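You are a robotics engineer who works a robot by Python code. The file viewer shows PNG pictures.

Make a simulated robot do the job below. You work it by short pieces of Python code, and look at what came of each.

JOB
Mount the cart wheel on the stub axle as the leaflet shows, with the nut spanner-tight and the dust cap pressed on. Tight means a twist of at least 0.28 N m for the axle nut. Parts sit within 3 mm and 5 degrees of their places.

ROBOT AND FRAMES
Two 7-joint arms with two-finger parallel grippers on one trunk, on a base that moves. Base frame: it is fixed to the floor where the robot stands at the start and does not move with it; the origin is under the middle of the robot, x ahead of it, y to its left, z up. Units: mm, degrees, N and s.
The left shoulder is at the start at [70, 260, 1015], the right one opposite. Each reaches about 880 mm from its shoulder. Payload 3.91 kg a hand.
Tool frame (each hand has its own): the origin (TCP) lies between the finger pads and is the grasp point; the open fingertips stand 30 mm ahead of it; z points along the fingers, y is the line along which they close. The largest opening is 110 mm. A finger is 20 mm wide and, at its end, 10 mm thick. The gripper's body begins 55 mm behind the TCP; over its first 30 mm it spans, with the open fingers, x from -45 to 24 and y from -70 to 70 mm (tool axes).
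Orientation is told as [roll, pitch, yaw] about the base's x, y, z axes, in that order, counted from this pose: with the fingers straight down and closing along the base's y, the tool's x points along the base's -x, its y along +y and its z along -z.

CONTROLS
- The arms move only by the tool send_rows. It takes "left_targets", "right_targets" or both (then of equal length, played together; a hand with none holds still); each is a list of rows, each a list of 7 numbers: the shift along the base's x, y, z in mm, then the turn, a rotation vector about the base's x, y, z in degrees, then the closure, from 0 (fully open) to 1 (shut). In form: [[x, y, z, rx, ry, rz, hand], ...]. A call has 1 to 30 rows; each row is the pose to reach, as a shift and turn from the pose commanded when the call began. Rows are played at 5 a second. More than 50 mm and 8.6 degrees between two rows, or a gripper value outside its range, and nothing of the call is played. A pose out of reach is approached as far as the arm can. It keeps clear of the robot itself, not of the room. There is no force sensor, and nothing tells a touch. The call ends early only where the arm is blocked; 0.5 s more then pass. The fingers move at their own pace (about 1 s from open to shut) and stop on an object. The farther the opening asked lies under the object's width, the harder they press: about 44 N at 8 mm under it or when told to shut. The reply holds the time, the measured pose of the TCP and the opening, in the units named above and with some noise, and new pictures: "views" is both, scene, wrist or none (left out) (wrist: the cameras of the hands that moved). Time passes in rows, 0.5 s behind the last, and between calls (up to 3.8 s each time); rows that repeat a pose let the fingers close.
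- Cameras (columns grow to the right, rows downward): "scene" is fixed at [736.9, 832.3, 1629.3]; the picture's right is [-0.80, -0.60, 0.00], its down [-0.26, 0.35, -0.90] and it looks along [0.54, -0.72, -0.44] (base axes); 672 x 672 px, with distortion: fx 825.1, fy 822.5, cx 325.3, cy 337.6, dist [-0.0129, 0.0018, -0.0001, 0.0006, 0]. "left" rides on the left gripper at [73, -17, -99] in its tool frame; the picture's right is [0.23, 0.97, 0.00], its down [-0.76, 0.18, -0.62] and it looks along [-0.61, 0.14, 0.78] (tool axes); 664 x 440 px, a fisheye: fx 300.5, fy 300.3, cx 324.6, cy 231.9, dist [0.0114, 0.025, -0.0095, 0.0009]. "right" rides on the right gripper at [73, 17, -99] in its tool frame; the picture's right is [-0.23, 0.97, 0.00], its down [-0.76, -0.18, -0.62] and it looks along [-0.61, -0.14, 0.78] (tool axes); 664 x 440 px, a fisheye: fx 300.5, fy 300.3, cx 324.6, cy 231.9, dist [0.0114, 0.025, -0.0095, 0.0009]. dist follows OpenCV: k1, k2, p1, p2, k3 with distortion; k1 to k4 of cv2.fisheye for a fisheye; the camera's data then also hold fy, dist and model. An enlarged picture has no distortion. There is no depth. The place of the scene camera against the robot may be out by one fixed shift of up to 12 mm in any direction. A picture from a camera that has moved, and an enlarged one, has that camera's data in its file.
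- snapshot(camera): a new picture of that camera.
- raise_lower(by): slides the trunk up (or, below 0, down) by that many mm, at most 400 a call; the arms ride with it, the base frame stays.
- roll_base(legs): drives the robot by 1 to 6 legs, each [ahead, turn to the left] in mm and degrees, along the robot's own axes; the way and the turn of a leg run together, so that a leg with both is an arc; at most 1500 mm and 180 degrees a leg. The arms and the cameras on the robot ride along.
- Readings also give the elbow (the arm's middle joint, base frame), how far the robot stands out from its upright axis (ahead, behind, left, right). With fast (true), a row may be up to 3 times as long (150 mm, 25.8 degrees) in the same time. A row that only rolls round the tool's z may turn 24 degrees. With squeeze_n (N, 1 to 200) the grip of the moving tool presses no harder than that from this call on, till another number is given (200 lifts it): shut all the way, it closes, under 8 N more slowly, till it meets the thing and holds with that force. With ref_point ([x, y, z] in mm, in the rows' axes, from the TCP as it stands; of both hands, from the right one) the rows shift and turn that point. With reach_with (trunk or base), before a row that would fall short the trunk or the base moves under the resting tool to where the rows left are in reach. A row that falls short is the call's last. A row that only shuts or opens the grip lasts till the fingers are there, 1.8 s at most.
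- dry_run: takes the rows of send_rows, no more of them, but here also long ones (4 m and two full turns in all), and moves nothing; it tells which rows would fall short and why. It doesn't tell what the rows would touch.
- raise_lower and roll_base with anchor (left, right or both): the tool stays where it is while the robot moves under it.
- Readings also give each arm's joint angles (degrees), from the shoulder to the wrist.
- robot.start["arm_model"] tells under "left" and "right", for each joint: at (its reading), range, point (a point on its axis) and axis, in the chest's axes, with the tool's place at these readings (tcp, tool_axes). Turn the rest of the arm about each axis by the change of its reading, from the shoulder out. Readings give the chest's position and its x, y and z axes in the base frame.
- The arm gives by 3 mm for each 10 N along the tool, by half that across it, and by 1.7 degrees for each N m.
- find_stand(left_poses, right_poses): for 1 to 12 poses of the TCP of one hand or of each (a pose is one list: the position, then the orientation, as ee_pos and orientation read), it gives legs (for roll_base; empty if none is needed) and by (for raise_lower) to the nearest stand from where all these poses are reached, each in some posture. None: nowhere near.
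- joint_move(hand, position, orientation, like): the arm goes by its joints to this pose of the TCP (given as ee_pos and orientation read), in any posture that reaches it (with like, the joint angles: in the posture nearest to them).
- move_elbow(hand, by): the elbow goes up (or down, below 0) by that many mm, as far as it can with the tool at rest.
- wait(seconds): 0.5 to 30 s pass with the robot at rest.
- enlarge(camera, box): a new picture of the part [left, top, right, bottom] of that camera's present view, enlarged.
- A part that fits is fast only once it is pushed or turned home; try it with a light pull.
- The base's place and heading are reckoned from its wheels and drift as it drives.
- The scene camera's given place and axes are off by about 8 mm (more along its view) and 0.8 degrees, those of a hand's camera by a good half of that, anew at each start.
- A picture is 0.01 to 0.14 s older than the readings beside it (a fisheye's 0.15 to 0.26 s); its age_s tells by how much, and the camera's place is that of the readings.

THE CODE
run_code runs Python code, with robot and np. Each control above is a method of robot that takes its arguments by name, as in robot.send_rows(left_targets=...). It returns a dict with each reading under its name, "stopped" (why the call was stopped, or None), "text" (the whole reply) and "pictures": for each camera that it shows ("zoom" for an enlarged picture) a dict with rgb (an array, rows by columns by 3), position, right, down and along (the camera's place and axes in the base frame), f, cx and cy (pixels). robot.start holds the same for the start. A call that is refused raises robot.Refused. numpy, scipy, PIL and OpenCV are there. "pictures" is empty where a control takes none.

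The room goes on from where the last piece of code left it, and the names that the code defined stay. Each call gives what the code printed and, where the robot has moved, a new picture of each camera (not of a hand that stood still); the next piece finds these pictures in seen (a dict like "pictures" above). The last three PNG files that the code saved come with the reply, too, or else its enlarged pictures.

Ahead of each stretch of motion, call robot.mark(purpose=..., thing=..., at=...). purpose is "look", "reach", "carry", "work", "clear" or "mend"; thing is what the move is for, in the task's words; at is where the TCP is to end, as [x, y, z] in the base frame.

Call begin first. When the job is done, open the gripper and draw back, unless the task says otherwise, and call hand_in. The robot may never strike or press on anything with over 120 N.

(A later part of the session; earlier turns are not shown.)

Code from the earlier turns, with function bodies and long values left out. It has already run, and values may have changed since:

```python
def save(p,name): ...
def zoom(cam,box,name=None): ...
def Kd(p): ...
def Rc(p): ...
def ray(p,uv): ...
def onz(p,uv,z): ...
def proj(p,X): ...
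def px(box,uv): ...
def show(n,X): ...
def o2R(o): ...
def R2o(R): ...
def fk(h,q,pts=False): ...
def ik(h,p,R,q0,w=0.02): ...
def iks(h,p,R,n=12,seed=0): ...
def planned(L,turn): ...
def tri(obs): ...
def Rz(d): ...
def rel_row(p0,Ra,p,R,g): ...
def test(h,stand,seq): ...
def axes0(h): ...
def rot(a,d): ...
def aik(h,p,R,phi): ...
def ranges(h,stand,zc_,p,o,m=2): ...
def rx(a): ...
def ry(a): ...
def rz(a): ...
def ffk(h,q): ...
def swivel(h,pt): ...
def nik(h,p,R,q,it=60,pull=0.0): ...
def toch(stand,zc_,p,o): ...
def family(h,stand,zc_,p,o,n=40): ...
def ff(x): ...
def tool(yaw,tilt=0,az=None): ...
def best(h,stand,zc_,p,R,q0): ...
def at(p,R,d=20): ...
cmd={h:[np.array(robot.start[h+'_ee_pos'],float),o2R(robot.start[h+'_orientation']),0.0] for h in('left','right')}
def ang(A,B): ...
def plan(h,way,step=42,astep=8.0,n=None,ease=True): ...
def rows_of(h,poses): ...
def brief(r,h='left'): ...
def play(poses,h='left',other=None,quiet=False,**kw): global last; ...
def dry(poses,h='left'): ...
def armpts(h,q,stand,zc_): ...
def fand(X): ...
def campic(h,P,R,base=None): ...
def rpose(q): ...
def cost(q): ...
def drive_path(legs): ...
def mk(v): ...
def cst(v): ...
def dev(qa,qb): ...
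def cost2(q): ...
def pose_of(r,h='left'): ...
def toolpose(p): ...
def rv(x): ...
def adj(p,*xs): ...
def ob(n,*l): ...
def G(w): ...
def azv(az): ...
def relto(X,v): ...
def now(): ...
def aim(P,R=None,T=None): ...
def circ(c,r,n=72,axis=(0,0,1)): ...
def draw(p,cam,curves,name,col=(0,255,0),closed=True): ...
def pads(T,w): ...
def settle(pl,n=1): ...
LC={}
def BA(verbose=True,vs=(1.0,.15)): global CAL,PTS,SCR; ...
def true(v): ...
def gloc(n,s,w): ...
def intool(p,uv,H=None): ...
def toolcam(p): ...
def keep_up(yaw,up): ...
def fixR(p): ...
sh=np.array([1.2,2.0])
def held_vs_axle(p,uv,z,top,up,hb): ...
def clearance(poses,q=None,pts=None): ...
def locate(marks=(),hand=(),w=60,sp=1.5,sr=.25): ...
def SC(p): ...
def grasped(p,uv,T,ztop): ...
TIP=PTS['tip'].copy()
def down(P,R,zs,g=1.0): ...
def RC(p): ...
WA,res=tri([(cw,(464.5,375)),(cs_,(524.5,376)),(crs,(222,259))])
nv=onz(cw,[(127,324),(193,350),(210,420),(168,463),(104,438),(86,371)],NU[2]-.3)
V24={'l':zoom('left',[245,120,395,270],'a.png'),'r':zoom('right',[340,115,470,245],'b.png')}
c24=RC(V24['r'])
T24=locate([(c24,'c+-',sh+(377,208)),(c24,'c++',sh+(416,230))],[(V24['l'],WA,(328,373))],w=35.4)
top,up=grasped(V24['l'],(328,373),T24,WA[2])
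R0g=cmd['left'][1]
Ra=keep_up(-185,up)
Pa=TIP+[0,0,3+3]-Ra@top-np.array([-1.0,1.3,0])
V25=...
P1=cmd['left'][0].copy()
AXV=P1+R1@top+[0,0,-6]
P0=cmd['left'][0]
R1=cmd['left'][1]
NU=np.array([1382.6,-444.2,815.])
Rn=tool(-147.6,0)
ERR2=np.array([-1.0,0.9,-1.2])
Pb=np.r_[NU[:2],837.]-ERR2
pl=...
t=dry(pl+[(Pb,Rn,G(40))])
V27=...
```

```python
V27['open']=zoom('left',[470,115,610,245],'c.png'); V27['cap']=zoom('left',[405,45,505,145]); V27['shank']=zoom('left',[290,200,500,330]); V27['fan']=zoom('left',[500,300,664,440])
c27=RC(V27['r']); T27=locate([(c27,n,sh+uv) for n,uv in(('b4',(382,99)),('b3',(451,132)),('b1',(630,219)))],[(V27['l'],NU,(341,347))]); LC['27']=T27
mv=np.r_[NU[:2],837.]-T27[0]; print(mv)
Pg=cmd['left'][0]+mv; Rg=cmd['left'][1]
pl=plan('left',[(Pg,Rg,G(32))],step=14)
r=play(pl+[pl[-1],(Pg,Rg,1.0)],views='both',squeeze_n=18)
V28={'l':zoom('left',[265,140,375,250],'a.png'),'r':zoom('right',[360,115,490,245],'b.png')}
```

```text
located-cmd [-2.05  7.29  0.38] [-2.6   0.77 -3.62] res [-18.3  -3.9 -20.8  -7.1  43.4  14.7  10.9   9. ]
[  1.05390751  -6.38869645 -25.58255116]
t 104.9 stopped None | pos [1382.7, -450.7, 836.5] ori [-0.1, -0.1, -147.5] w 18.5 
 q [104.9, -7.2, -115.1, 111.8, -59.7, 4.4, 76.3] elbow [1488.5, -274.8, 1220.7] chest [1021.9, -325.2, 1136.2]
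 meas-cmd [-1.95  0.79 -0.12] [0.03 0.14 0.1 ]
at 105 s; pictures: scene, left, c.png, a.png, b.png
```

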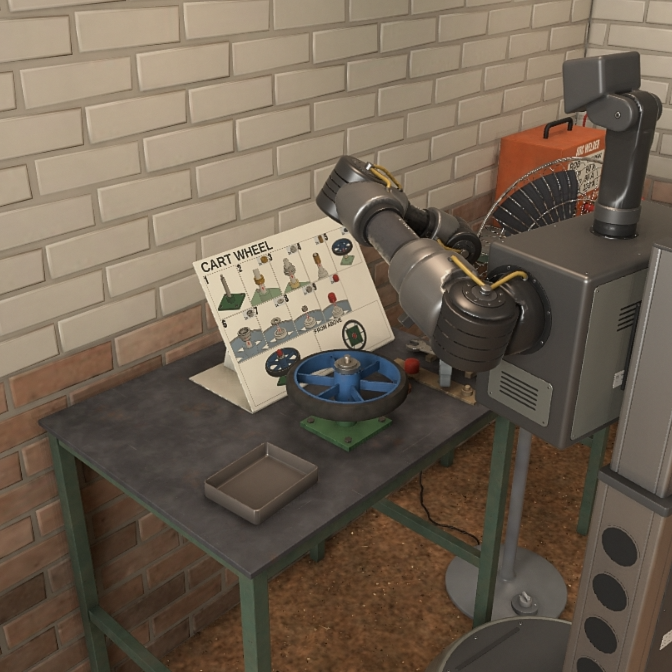

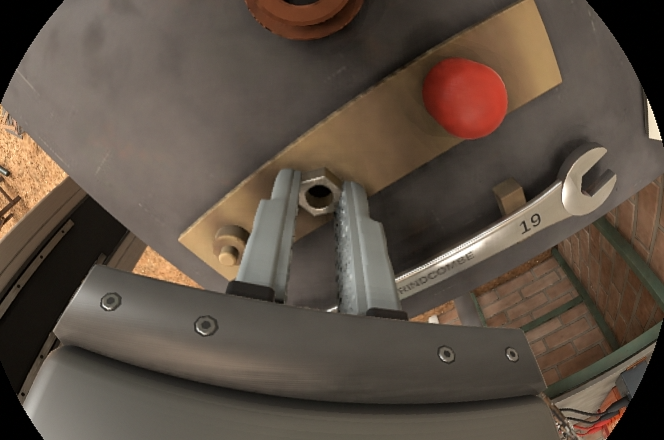

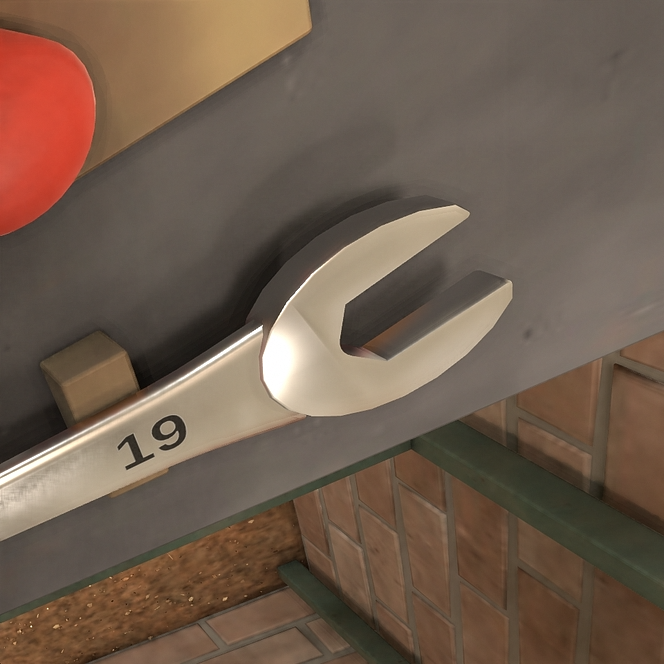

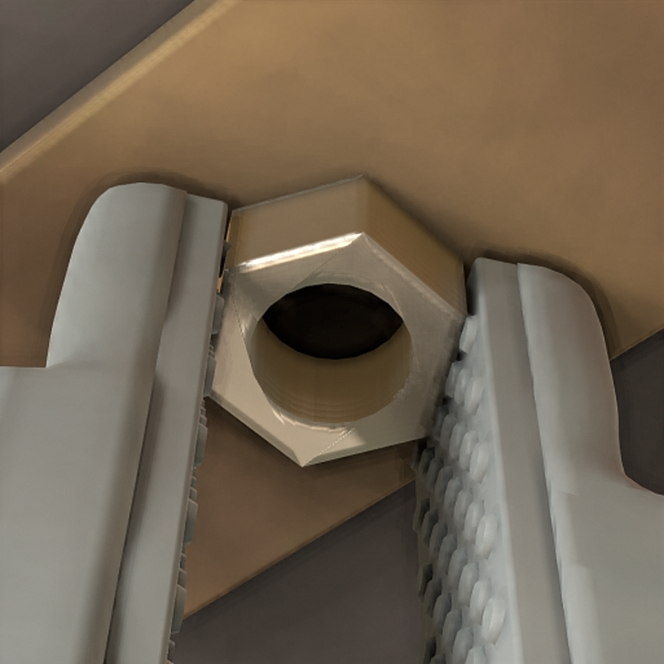

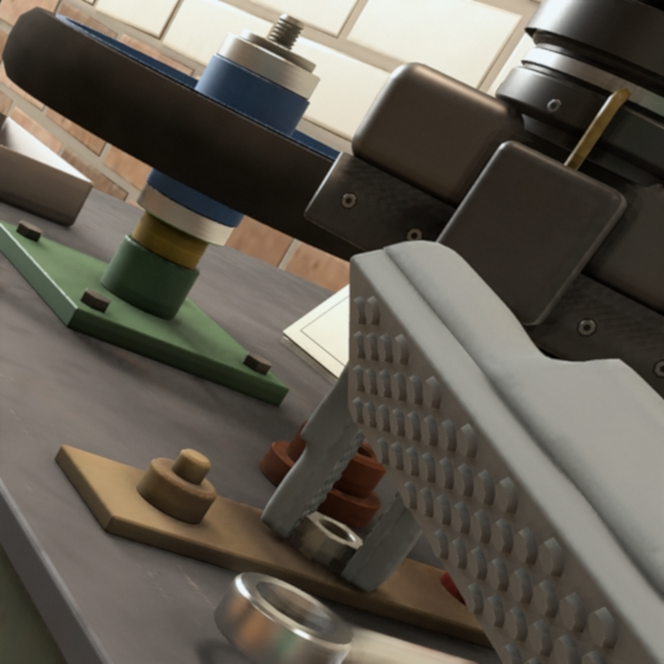

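```python
_loc=locate
def locate(*a,**k):
    P,R=_loc(*a,**k); assert np.linalg.norm(P-cmd['left'][0])<5.5 and ang(R,cmd['left'][1])<1.2,'implausible fix'; return P,R
_c=cmd['left']; cmd['left']=[_c[0]-mv,_c[1],_c[2]]
T27=locate([(c27,n,sh+uv) for n,uv in(('b4',(382,99)),('b3',(451,132)),('b2',(630,219)))],[(V27['l'],NU,(341,347))]); LC['27']=T27
cmd['left']=_c
c28=RC(V28['r']); T28=locate([(c28,n,sh+uv) for n,uv in(('b4',(349,200)),('b3',(415,235)),('b2',(587,327)))])
top,up=grasped(V28['l'],(332,356),T28,815.)
def hexa(c,a0,r=10.97,R=np.eye(3)): return np.array([c+R@(r*azv(a0+60*i)) for i in range(6)])
draw(V28['l'],toolcam(V28['l']),[hexa(top-up*.5,0),hexa(top-up*10,0),circ(top,6.1,axis=up),circ(top-up*10,6.1,axis=up)],'a.png')
```

```text
located-cmd [-2.45  1.    0.85] [-0.01  0.14 -0.19] res [ 0.1 -0.6 -0.6 -0.3  0.2  0.6 -0.5  0.2]
located-cmd [-0.3   0.89 -0.01] [ 0.07  0.11 -0.21] res [-0.2  0.  -0.5 -0.1  0.5 -0. ]
top in tool [ 3.01  0.09 21.6 ] world [1386.9 -449.   815. ] up [-0.001 -0.002 -1.   ]
at 105 s; pictures: a.png
```

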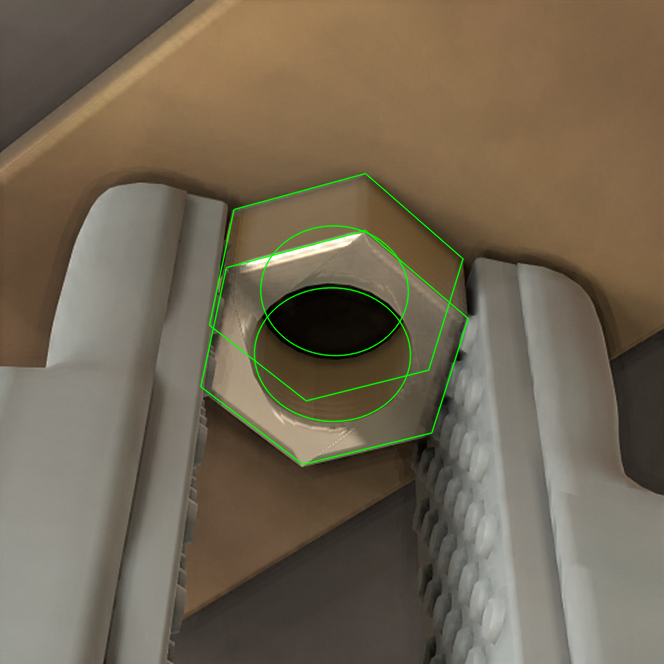

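```python
R0g=cmd['left'][1]; P0=cmd['left'][0]; Ra=tool(-50,0); AXV=AXV+[0.1,0.3,0]; Pa=AXV+[0,0,2+10]-Ra@top
pl=plan('left',[(P0+[0,0,28],tool(-144,0)),((1393,-415,940),tool(-120,0)),((1432,-290,1000),tool(-72,0)),(Pa+[-3,-7,20],tool(-52,0)),(Pa,Ra)],step=38,astep=8.3)
pl=pl[:-1]+down(Pa,Ra,[-4,0]) if pl[-2][0][2]-Pa[2]>9 else pl
print([p[0].round().tolist() for p in pl]); print(clearance(pl)[1]); t=dry(pl)
if 'every row' in t:
    robot.mark(purpose='carry',thing='axle nut',at=(Pa-[0,0,3]).round().tolist()); r=play(settle(pl),views='both')
    V29={'l':zoom('left',[255,125,385,255]),'r':zoom('right',[390,75,450,135],'b.png'),'s':zoom('scene',[310,315,385,390],'c.png')}
    dz=-12; draw(V29['l'],toolcam(V29['l']),[circ(top+up*dz,5,axis=up),circ(top,6.1,axis=up),circ(top+up*(dz-13.8),17.5,axis=up),circ(top+up*(dz-17.3),22.6,axis=up)],'a.png')
```

```text
[[1385.0, -451.0, 858.0], [1386.0, -447.0, 889.0], [1388.0, -434.0, 916.0], [1392.0, -418.0, 937.0], [1396.0, -402.0, 952.0], [1402.0, -384.0, 966.0], [1408.0, -364.0, 979.0], [1415.0, -342.0, 989.0], [1422.0, -319.0, 996.0], [1430.0, -296.0, 1000.0], [1438.0, -270.0, 1000.0], [1448.0, -242.0, 1000.0], [1456.0, -221.0, 994.0], [1457.0, -218.0, 984.0], [1457.0, -218.0, 980.0]]
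[ 131.   33. -121.  137.  -61.   18.  156.]
dry 15 rows: every row is in reach
t 108.2 stopped None | pos [1455.6, -216.3, 979.3] ori [0.0, 0.0, -49.8] w 18.2 
 q [125.4, 35.7, -112.1, 137.9, -68.6, 18.6, 157.2] elbow [1481.6, 11.9, 1310.8] chest [1022.8, -325.1, 1134.5]
 meas-cmd [-1.87  1.61 -0.43] [0.  0.  0.2]
at 108 s; pictures: scene, left, b.png, c.png, a.png
```

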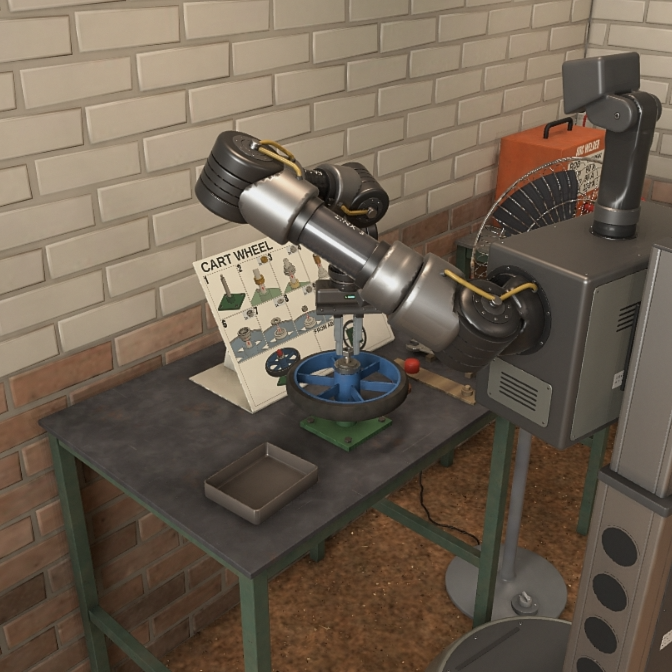

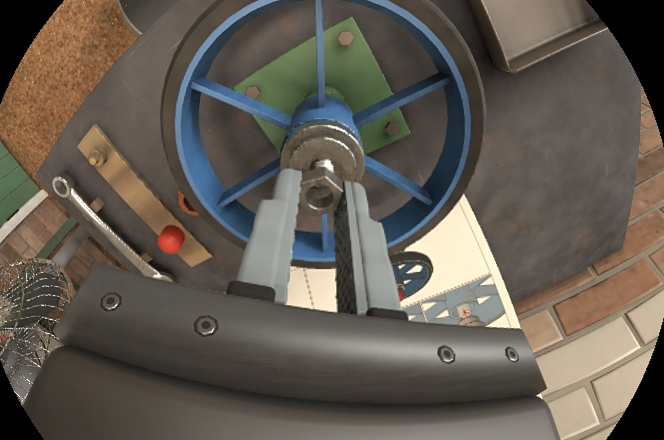

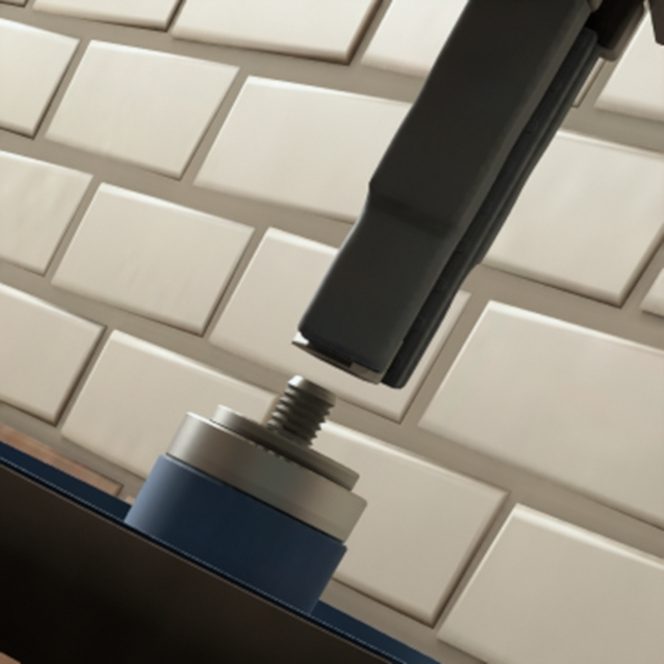

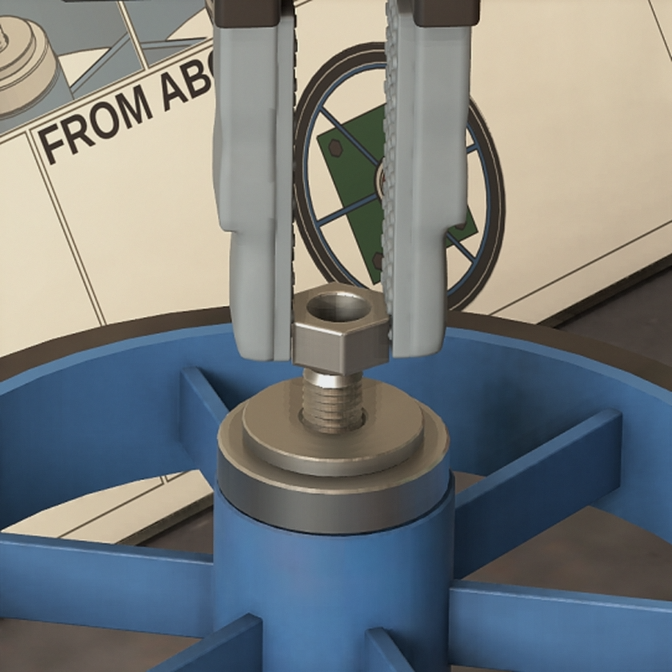

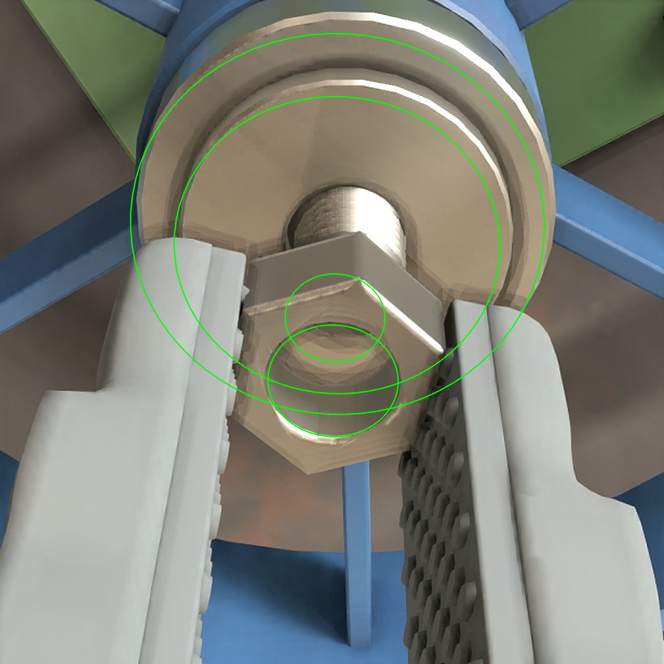

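```python
c29=SC(V29['s']); r29=RC(V29['r'])
T29=locate([(c29,tuple(top),(338,303)),(r29,tuple(top-up*10),np.array([337,362.])+sh*2)],[(V29['l'],[TIP[0],TIP[1],932.3],(349,238))])
nb=T29[0]+T29[1]@(top-up*10); print('nut bottom - tip',nb-TIP)
def tp(T,X): return np.array([T[0]+T[1]@x for x in np.atleast_2d(X)])
cur=[tp(T29,hexa(top,0)),tp(T29,hexa(top-up*10,0)),circ(TIP,5),circ([TIP[0],TIP[1],932.3],17.5),circ([TIP[0],TIP[1],932.3],6)]
draw(V29['s'],c29,cur,'a.png'); draw(V29['r'],r29,cur,'b.png'); draw(V29['l'],toolcam(V29['l']),[(c-T29[0])@T29[1] for c in cur],'c.png')
```

```text
located-cmd [-0.5   0.12  2.55] [-0.29  0.21 -0.19] res [ 2.  -5.8 -5.3  3.5 -2.7 -0.9]
nut bottom - tip [ 0.4966988  -1.01443158  4.54649061]
at 108 s; pictures: a.png, b.png, c.png
```

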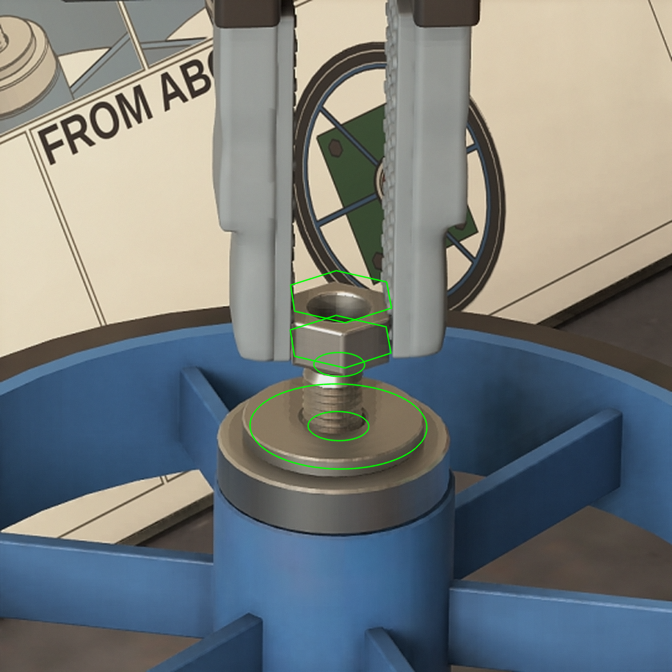

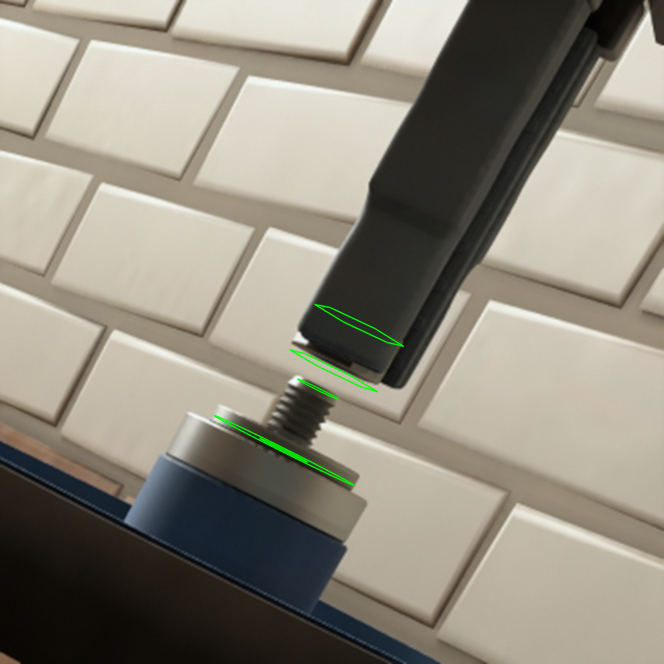

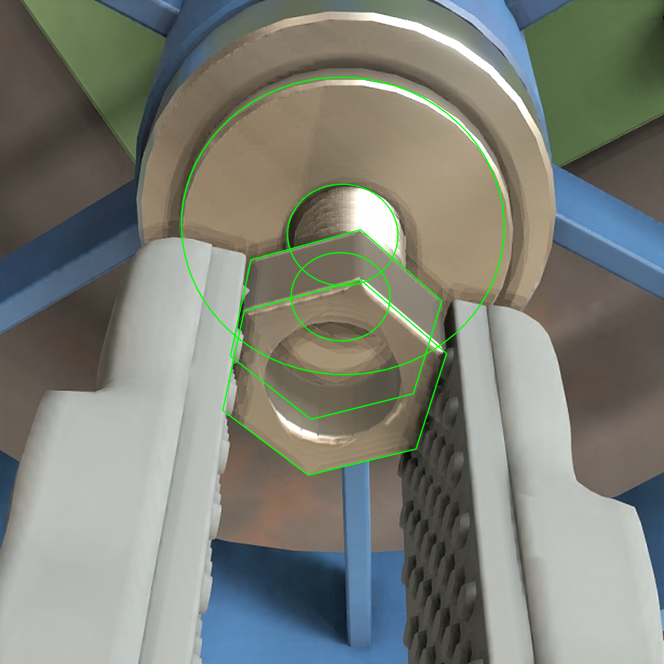

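```python
def zeroed(c,uv,X=None):
    d=np.array(uv)-proj(c,TIP if X is None else X); q=dict(c); q['cx']=c['cx']+d[0]; q['cy']=c['cy']+d[1]; print('zero shift',d.round(1)); return q
def fingers(T,w): 
    return [tp(T,[[x,s*(w/2+1),z] for x,z in((10,-10),(10,30),(-10,30),(-10,-10))]) for s in(1,-1)]+[tp(T,[[x,s*(w/2+y),30] for x,y in((10,1),(10,11),(-10,11),(-10,1))]) for s in(1,-1)]
r29=zeroed(RC(V29['r']),(314,386)); c29=zeroed(SC(V29['s']),(333.5,366.6)); off=TIP-AXV; print(off)
Tc=(cmd['left'][0]+off,cmd['left'][1])
ax=[circ(TIP,5),circ(TIP-[0,0,11.3],17.7),circ(TIP-[0,0,15.4],22.7)]
draw(V29['r'],r29,ax+fingers(Tc,18.3)+[tp(Tc,hexa(top-up*10,0))],'a.png'); draw(V29['s'],c29,ax+fingers(Tc,18.3)+[tp(Tc,hexa(top,0))],'b.png')
Tw=(P1+off,R1); draw(V25['r'],zeroed(RC(V25['r']),(314,386)),ax+fingers(Tw,35.4),'c.png')
print(V29['r']['age_s'],V25['r']['age_s'],V29['s']['age_s'],V29['l']['age_s'])
```

```text
zero shift [-3.4 -2.7]
zero shift [-5.3  2.6]
[-1.1  1.   0. ]
zero shift [-3.4 -2.7]
0.193 0.189 0.081 0.194
at 108 s; pictures: a.png, b.png, c.png
```

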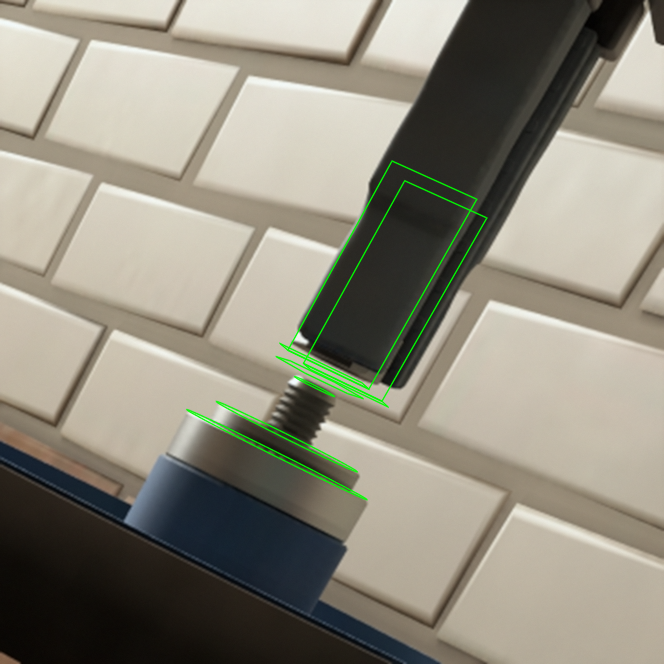

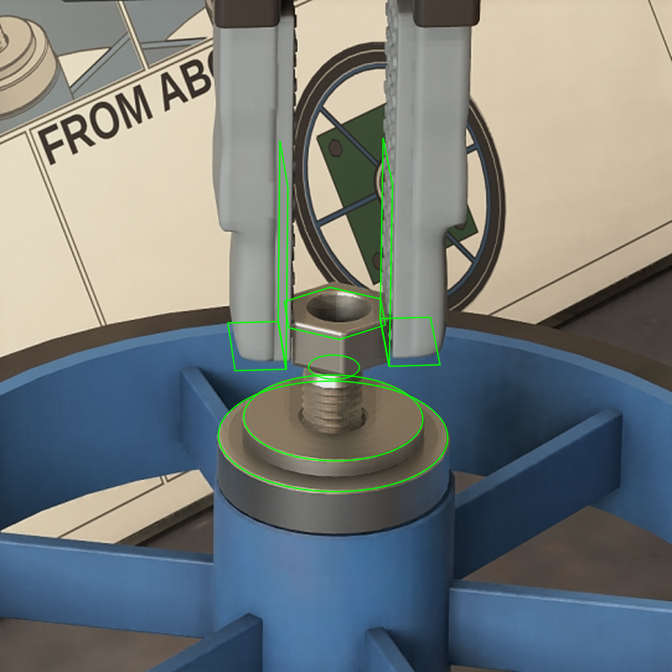

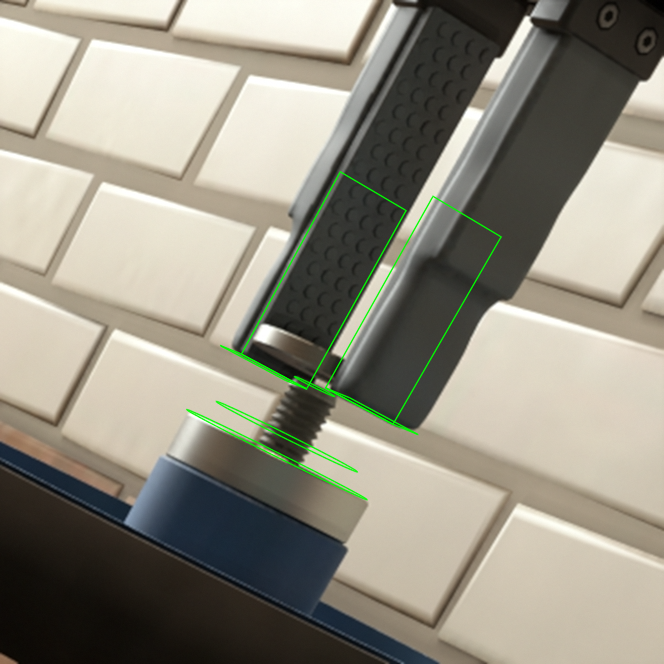

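```python
r=robot.wait(seconds=0.5); brief(r); last=r
V29={'l':zoom('left',[255,125,385,255]),'r':zoom('right',[395,70,455,130]),'s':zoom('scene',[320,320,376,376]),'s2':zoom('scene',[300,270,400,370]),'r2':zoom('right',[395,20,495,120])}
r29=RC(V29['r']); save(V29['r'],'a.png'); save(V29['s'],'b.png'); save(V29['r2'],'c.png')
```

```text
t 108.7 stopped None | pos [1455.5, -216.5, 979.7] ori [0.0, -0.1, -50.0] w 18.2 
 q [125.4, 35.7, -112.1, 137.9, -68.6, 18.7, 157.2] elbow [1481.6, 11.9, 1310.8] chest [1022.6, -325.1, 1134.5]
 meas-cmd [-1.97  1.41 -0.03] [-0.08 -0.06 -0.  ]
at 109 s; pictures: scene, a.png, b.png, c.png
```

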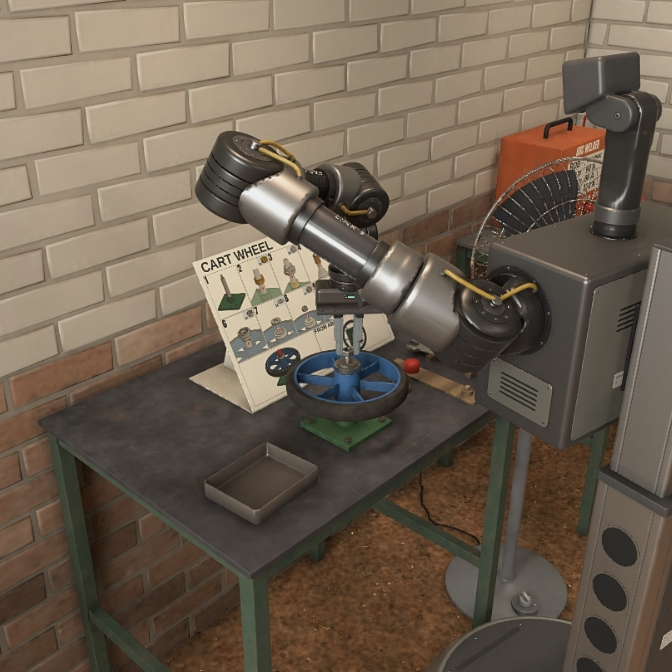

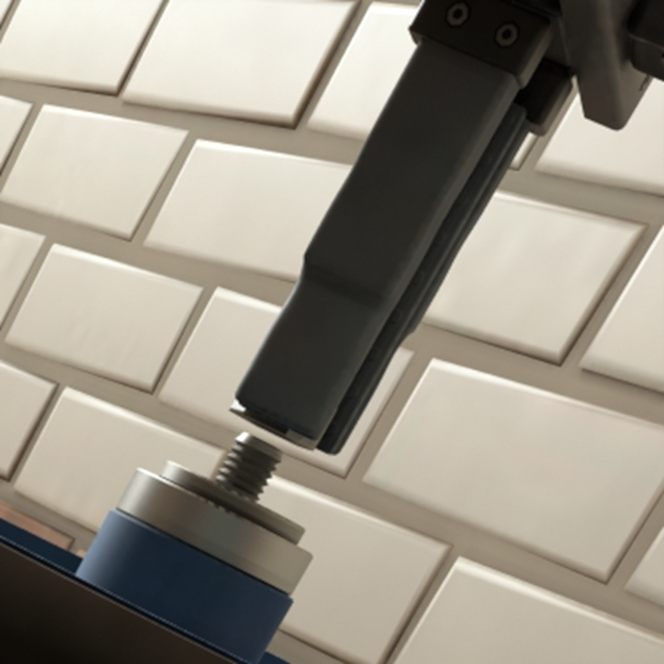

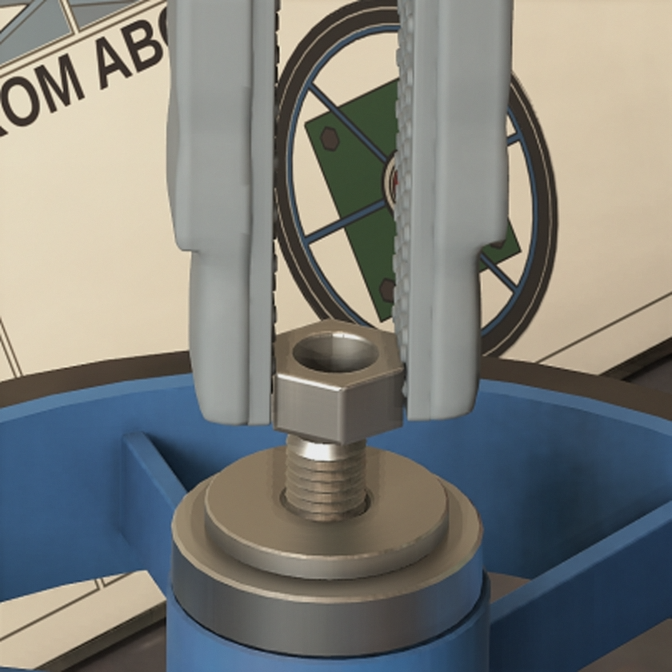

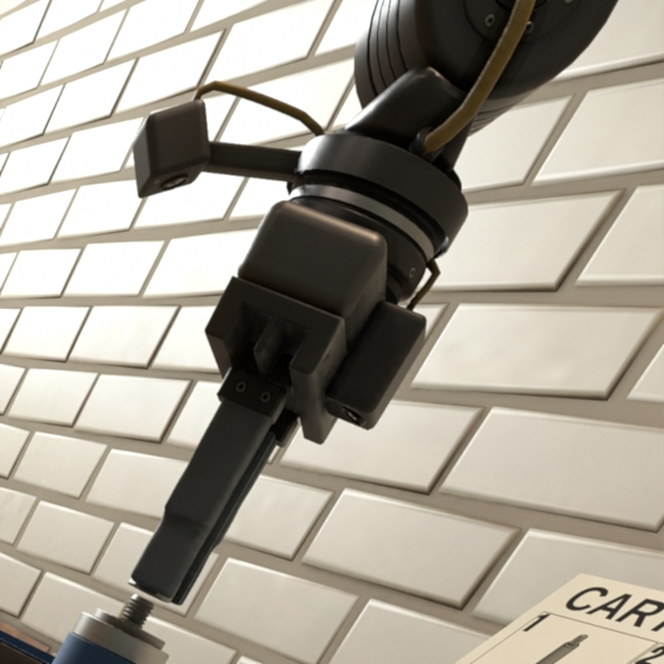

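```python
dz=-13.2; tc=toolcam(V29['l']); e0=cmd['left'][1].T@np.array([0.3,1.9,0]); b=top+e0
draw(V29['l'],tc,[circ(b+up*(dz-11.3),6,axis=up),hexa(top-up*.5,0),circ(b+up*(dz-11.3),17.4,axis=up),circ(b+up*(dz-15.4),22.3,axis=up)],'a.png')
```

```text
at 109 s; pictures: a.png
```

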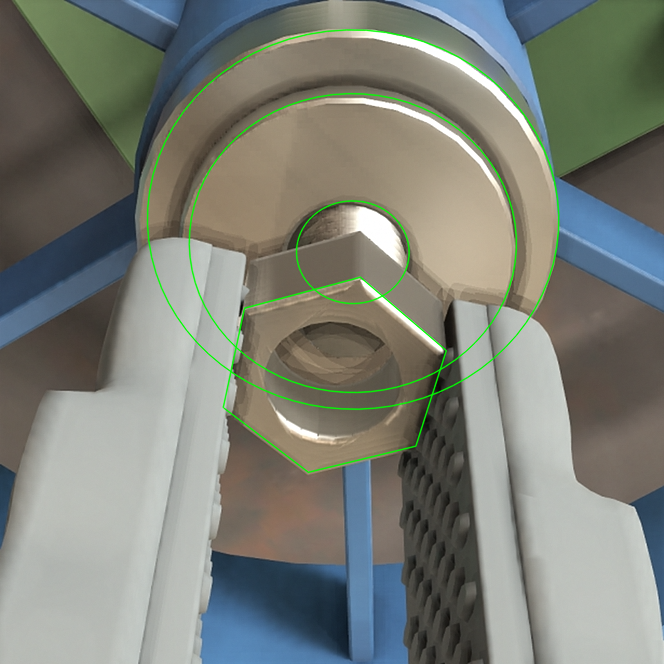

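```python
P1=cmd['left'][0]+[0.4,1.5,0]; R1=cmd['left'][1]
r=play(down(P1,R1,[1,3,4.5,5.7,5.7]),views='wrist')
V30={'l':zoom('left',[255,125,385,255],'c.png'),'r':zoom('right',[395,70,455,130],'a.png'),'s':zoom('scene',[320,320,376,376],'b.png')}
```

```text
t 109.8 stopped None | pos [1456.0, -215.8, 974.2] ori [0.0, -0.1, -50.0] w 18.2 
 q [124.6, 35.9, -112.4, 138.1, -68.6, 17.6, 157.0] elbow [1486.6, 16.8, 1312.0] chest [1022.6, -325.1, 1134.5]
 meas-cmd [-1.87  0.61  0.17] [-0.08 -0.06 -0.  ]
at 110 s; pictures: scene, left, c.png, a.png, b.png
```

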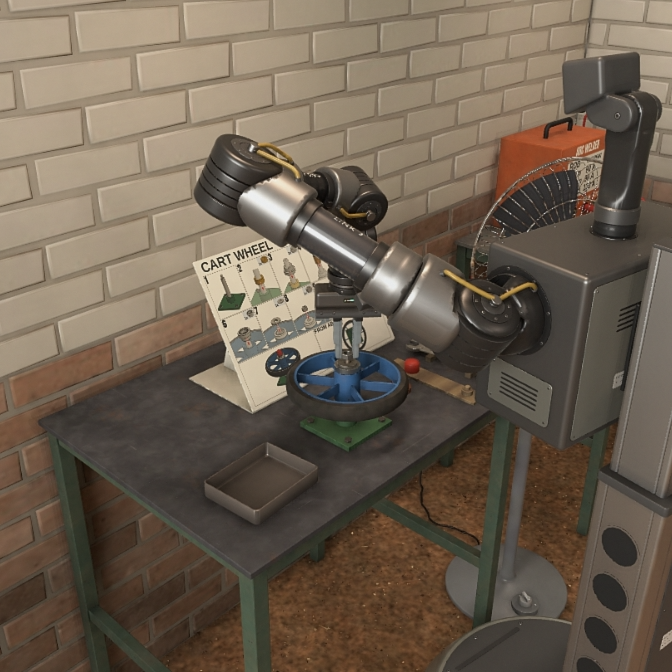

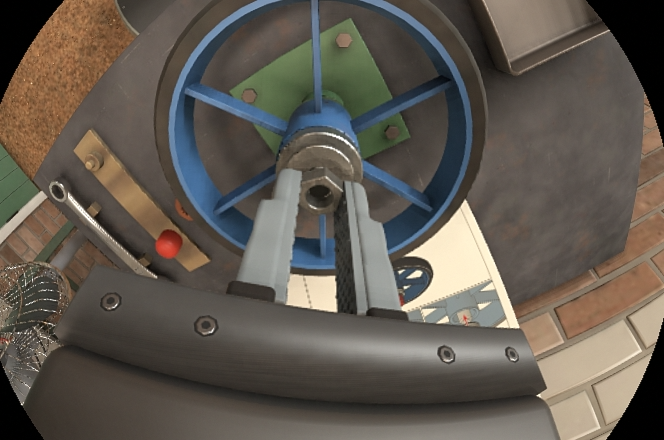

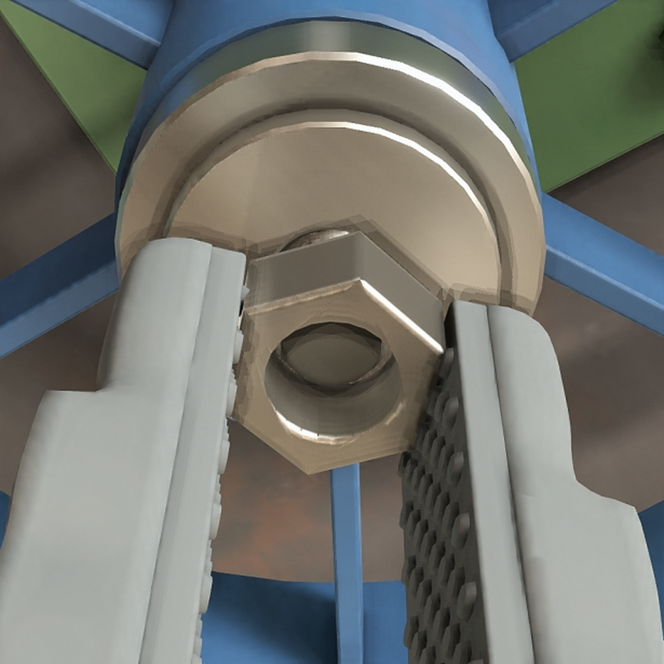

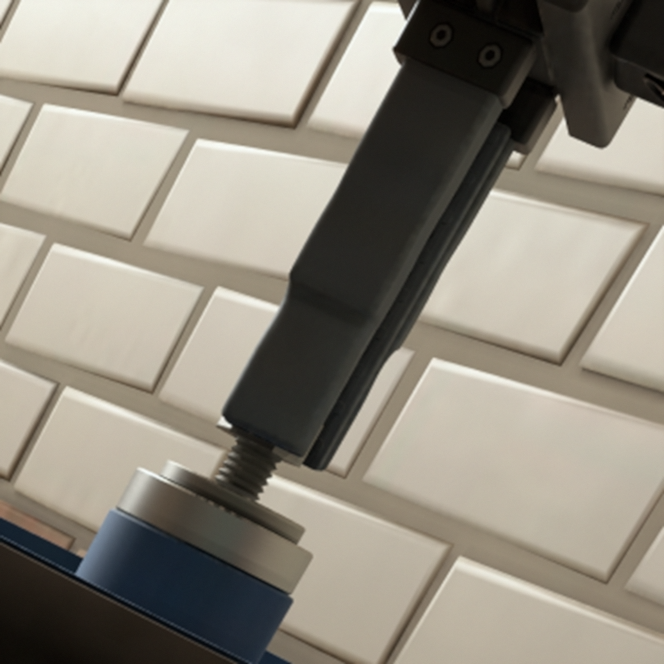

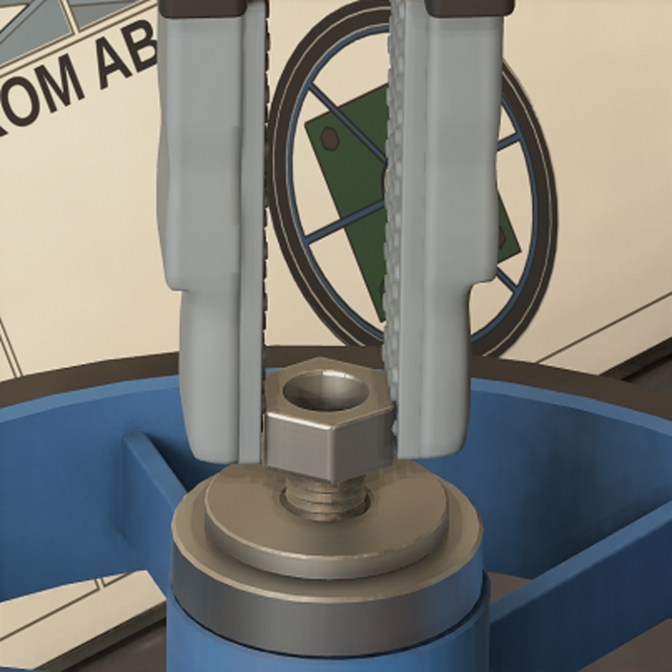

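```python
NC=cmd['left'][0]+cmd['left'][1]@top; print('nut top centre, command frame',NC)
def spin(y0,y1,dz,step,off,g=1.0):
    n=int(np.ceil(abs(y1-y0)/step))+1; w=np.ones(n); w[0]=w[-1]=.5; u=np.cumsum(w)/w.sum(); z0=cmd['left'][0][2]; out=[]
    for x in u:
        R=tool(y0+(y1-y0)*x,0); p=NC-R@off; p[2]=z0+dz*x; out.append((p,R,g))
    return out
pl=spin(-50,-365,-3.2,16,top); t=dry(pl)
if 'every row' in t:
    robot.mark(purpose='work',thing='axle nut',at=pl[-1][0].round().tolist()); r=play(pl,fast=True); r=robot.wait(seconds=0.5); last=r; brief(r)
    V31={'l':zoom('left',[255,125,385,255],'c.png'),'r':zoom('right',[395,70,455,130],'a.png'),'s':zoom('scene',[320,320,376,376],'b.png')}
```

```text
nut top centre, command frame [1456.00725525 -214.0521922   952.42909822]
dry 21 rows: left hand would fall short: row 12, 13, 14, 15, 16, 17, 18, 19, 20, 21 (row 12: joint 3, 7 at its end (1 is at the shoulder); short by 1.0 mm and 161.0 degrees; another posture of the arm reaches the last pose; with reach_with the robot looks for a place from which the rows are in reach)
at 110 s; pictures: scene
```

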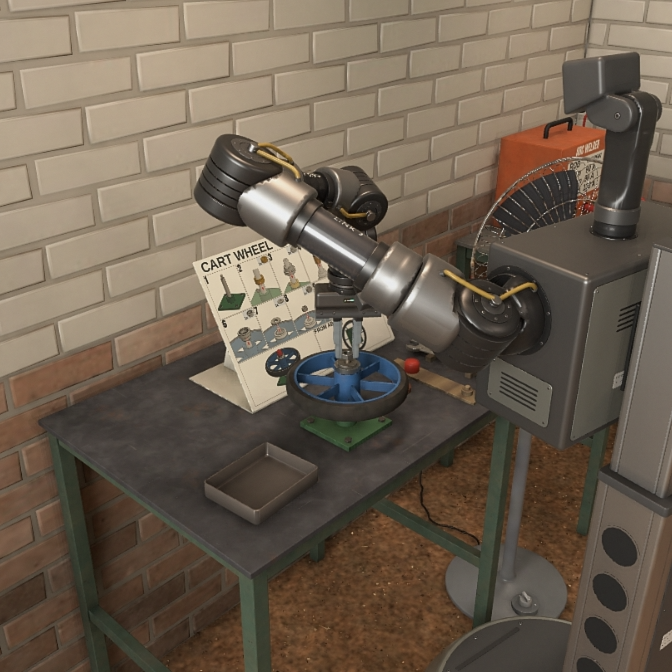

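```python
def rows_of(h,poses):
    out=[]; prev=np.zeros(3)
    for p,R,g in poses:
        row=rel_row(cmd[h][0],cmd[h][1],p,R,g); v=np.array(row[3:6]); n=np.linalg.norm(v)
        if n>1e-6: v=min((v,v-360*v/n,v+360*v/n),key=lambda c:np.linalg.norm(c-prev))
        row[3:6]=[float(x) for x in v]; prev=v; out.append(row)
    return out
pl=spin(-50,-365,-3.2,16,top); print(np.round(rows_of('left',pl)[-1],1)); t=dry(pl)
if 'every row' in t:
    robot.mark(purpose='work',thing='axle nut',at=pl[-1][0].round().tolist()); r=play(pl,fast=True); r=robot.wait(seconds=0.5); last=r; brief(r)
    V31={'l':zoom('left',[255,125,385,255],'c.png'),'r':zoom('right',[395,70,455,130],'a.png'),'s':zoom('scene',[320,320,376,376],'b.png')}
```

```text
[   1.1    2.    -3.2    0.     0.  -315.     1. ]
dry 21 rows: every row is in reach
t 114.5 stopped None | pos [1457.4, -213.0, 972.0] ori [-0.1, 0.0, -4.9] w 18.2 
 q [122.8, 36.6, -110.4, 138.1, -70.5, 17.3, -158.2] elbow [1489.6, 17.2, 1299.3] chest [1022.5, -325.1, 1134.7]
 meas-cmd [-1.6   1.4   1.17] [-0.1   0.01  0.1 ]
t 115.0 stopped None | pos [1457.4, -213.0, 972.0] ori [-0.1, 0.1, -4.7] w 18.2 
 q [122.8, 36.7, -110.4, 138.1, -70.5, 17.3, -158.1] elbow [1486.7, 16.6, 1298.0] chest [1022.5, -325.2, 1134.8]
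 meas-cmd [-1.6   1.4   1.17] [-0.09  0.11  0.3 ]
at 115 s; pictures: scene, left, c.png, a.png, b.png
```

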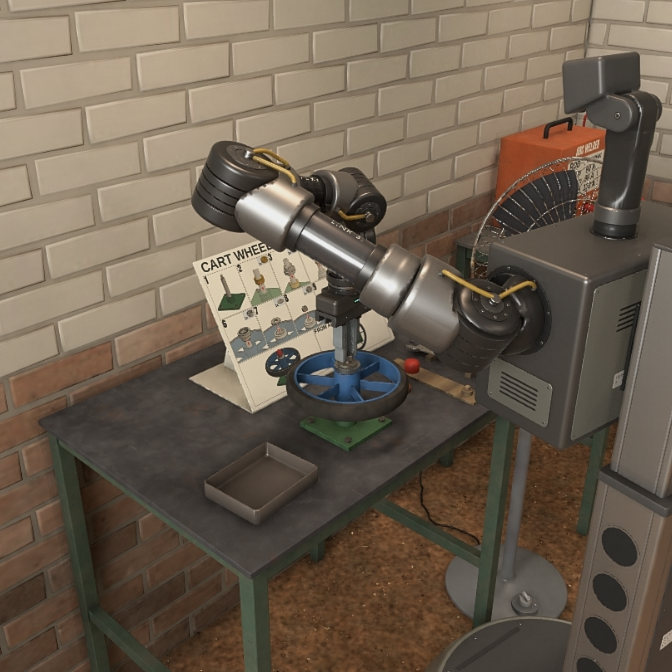

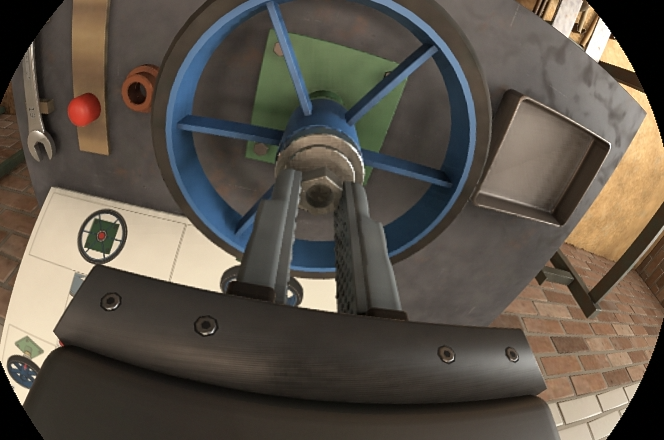

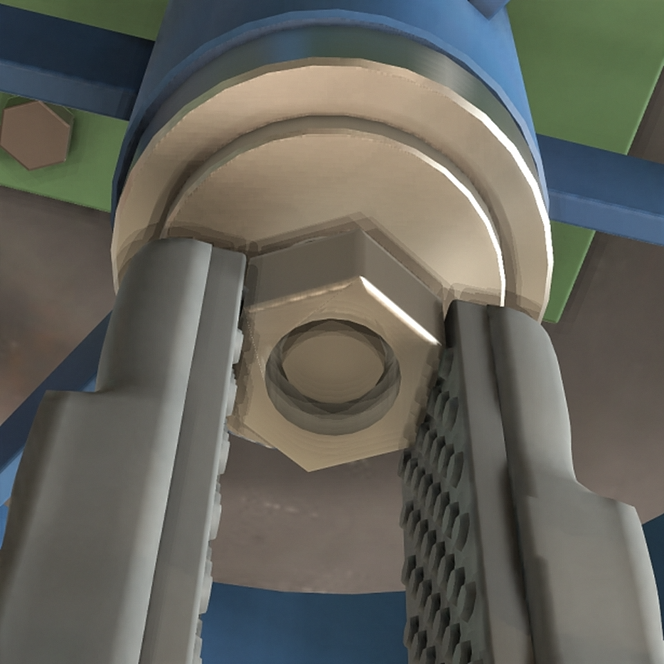

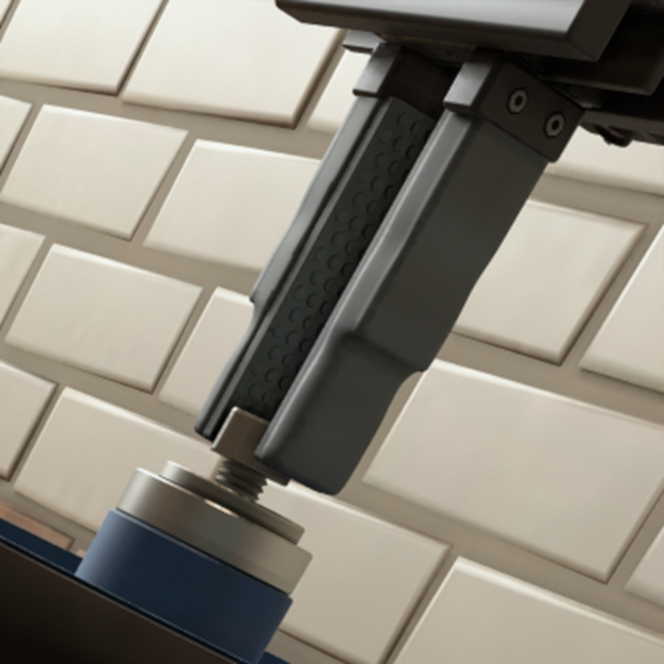

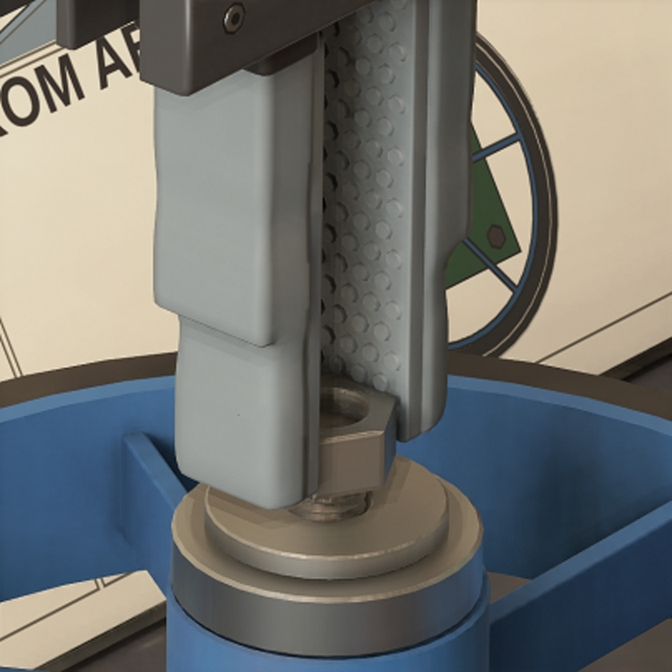

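```python
Z0=np.zeros(3); z=cmd['left'][0][2]+0.6
Pc=np.r_[NC[:2],z]
play([(cmd['left'][0]+[0,0,.6],cmd['left'][1],G(34)),(Pc,tool(-365,0),G(34))],quiet=True)
pl=spin(-365,-65,0,23.5,Z0,G(34)); r=play(pl+[pl[-1],(pl[-1][0],pl[-1][1],1.0)],squeeze_n=12)
assert 17<r['left_width']<19.5
pl=spin(-65,-365,-2.3,22,Z0)
try: r=play(pl,quiet=True)
except robot.Refused as e: print(e); r=play(pl,fast=True,quiet=True)
r=robot.wait(seconds=0.5); last=r; brief(r)
V32={'l':zoom('left',[255,125,385,255],'c.png'),'r':zoom('right',[395,70,455,130],'a.png'),'s':zoom('scene',[320,320,376,376],'b.png')}
```

```text
t 120.9 stopped None | pos [1455.6, -212.0, 971.7] ori [-0.2, 0.0, -64.9] w 18.7 
 q [127.5, 35.0, -117.2, 138.4, -64.7, 17.1, 142.0] elbow [1476.3, 7.6, 1321.6] chest [1022.3, -325.1, 1134.9]
 meas-cmd [-0.41  2.05  0.27] [-0.08  0.18  0.1 ]
t 124.9 stopped None | pos [1454.7, -212.7, 969.8] ori [-0.1, -0.1, -5.2] w 18.7 
 q [122.5, 36.6, -110.1, 138.8, -70.5, 16.9, -157.7] elbow [1492.1, 13.5, 1297.2] chest [1022.1, -324.6, 1133.9]
 meas-cmd [-1.31  1.35  0.67] [-0.11 -0.09 -0.2 ]
at 125 s; pictures: scene, left, c.png, a.png, b.png
```

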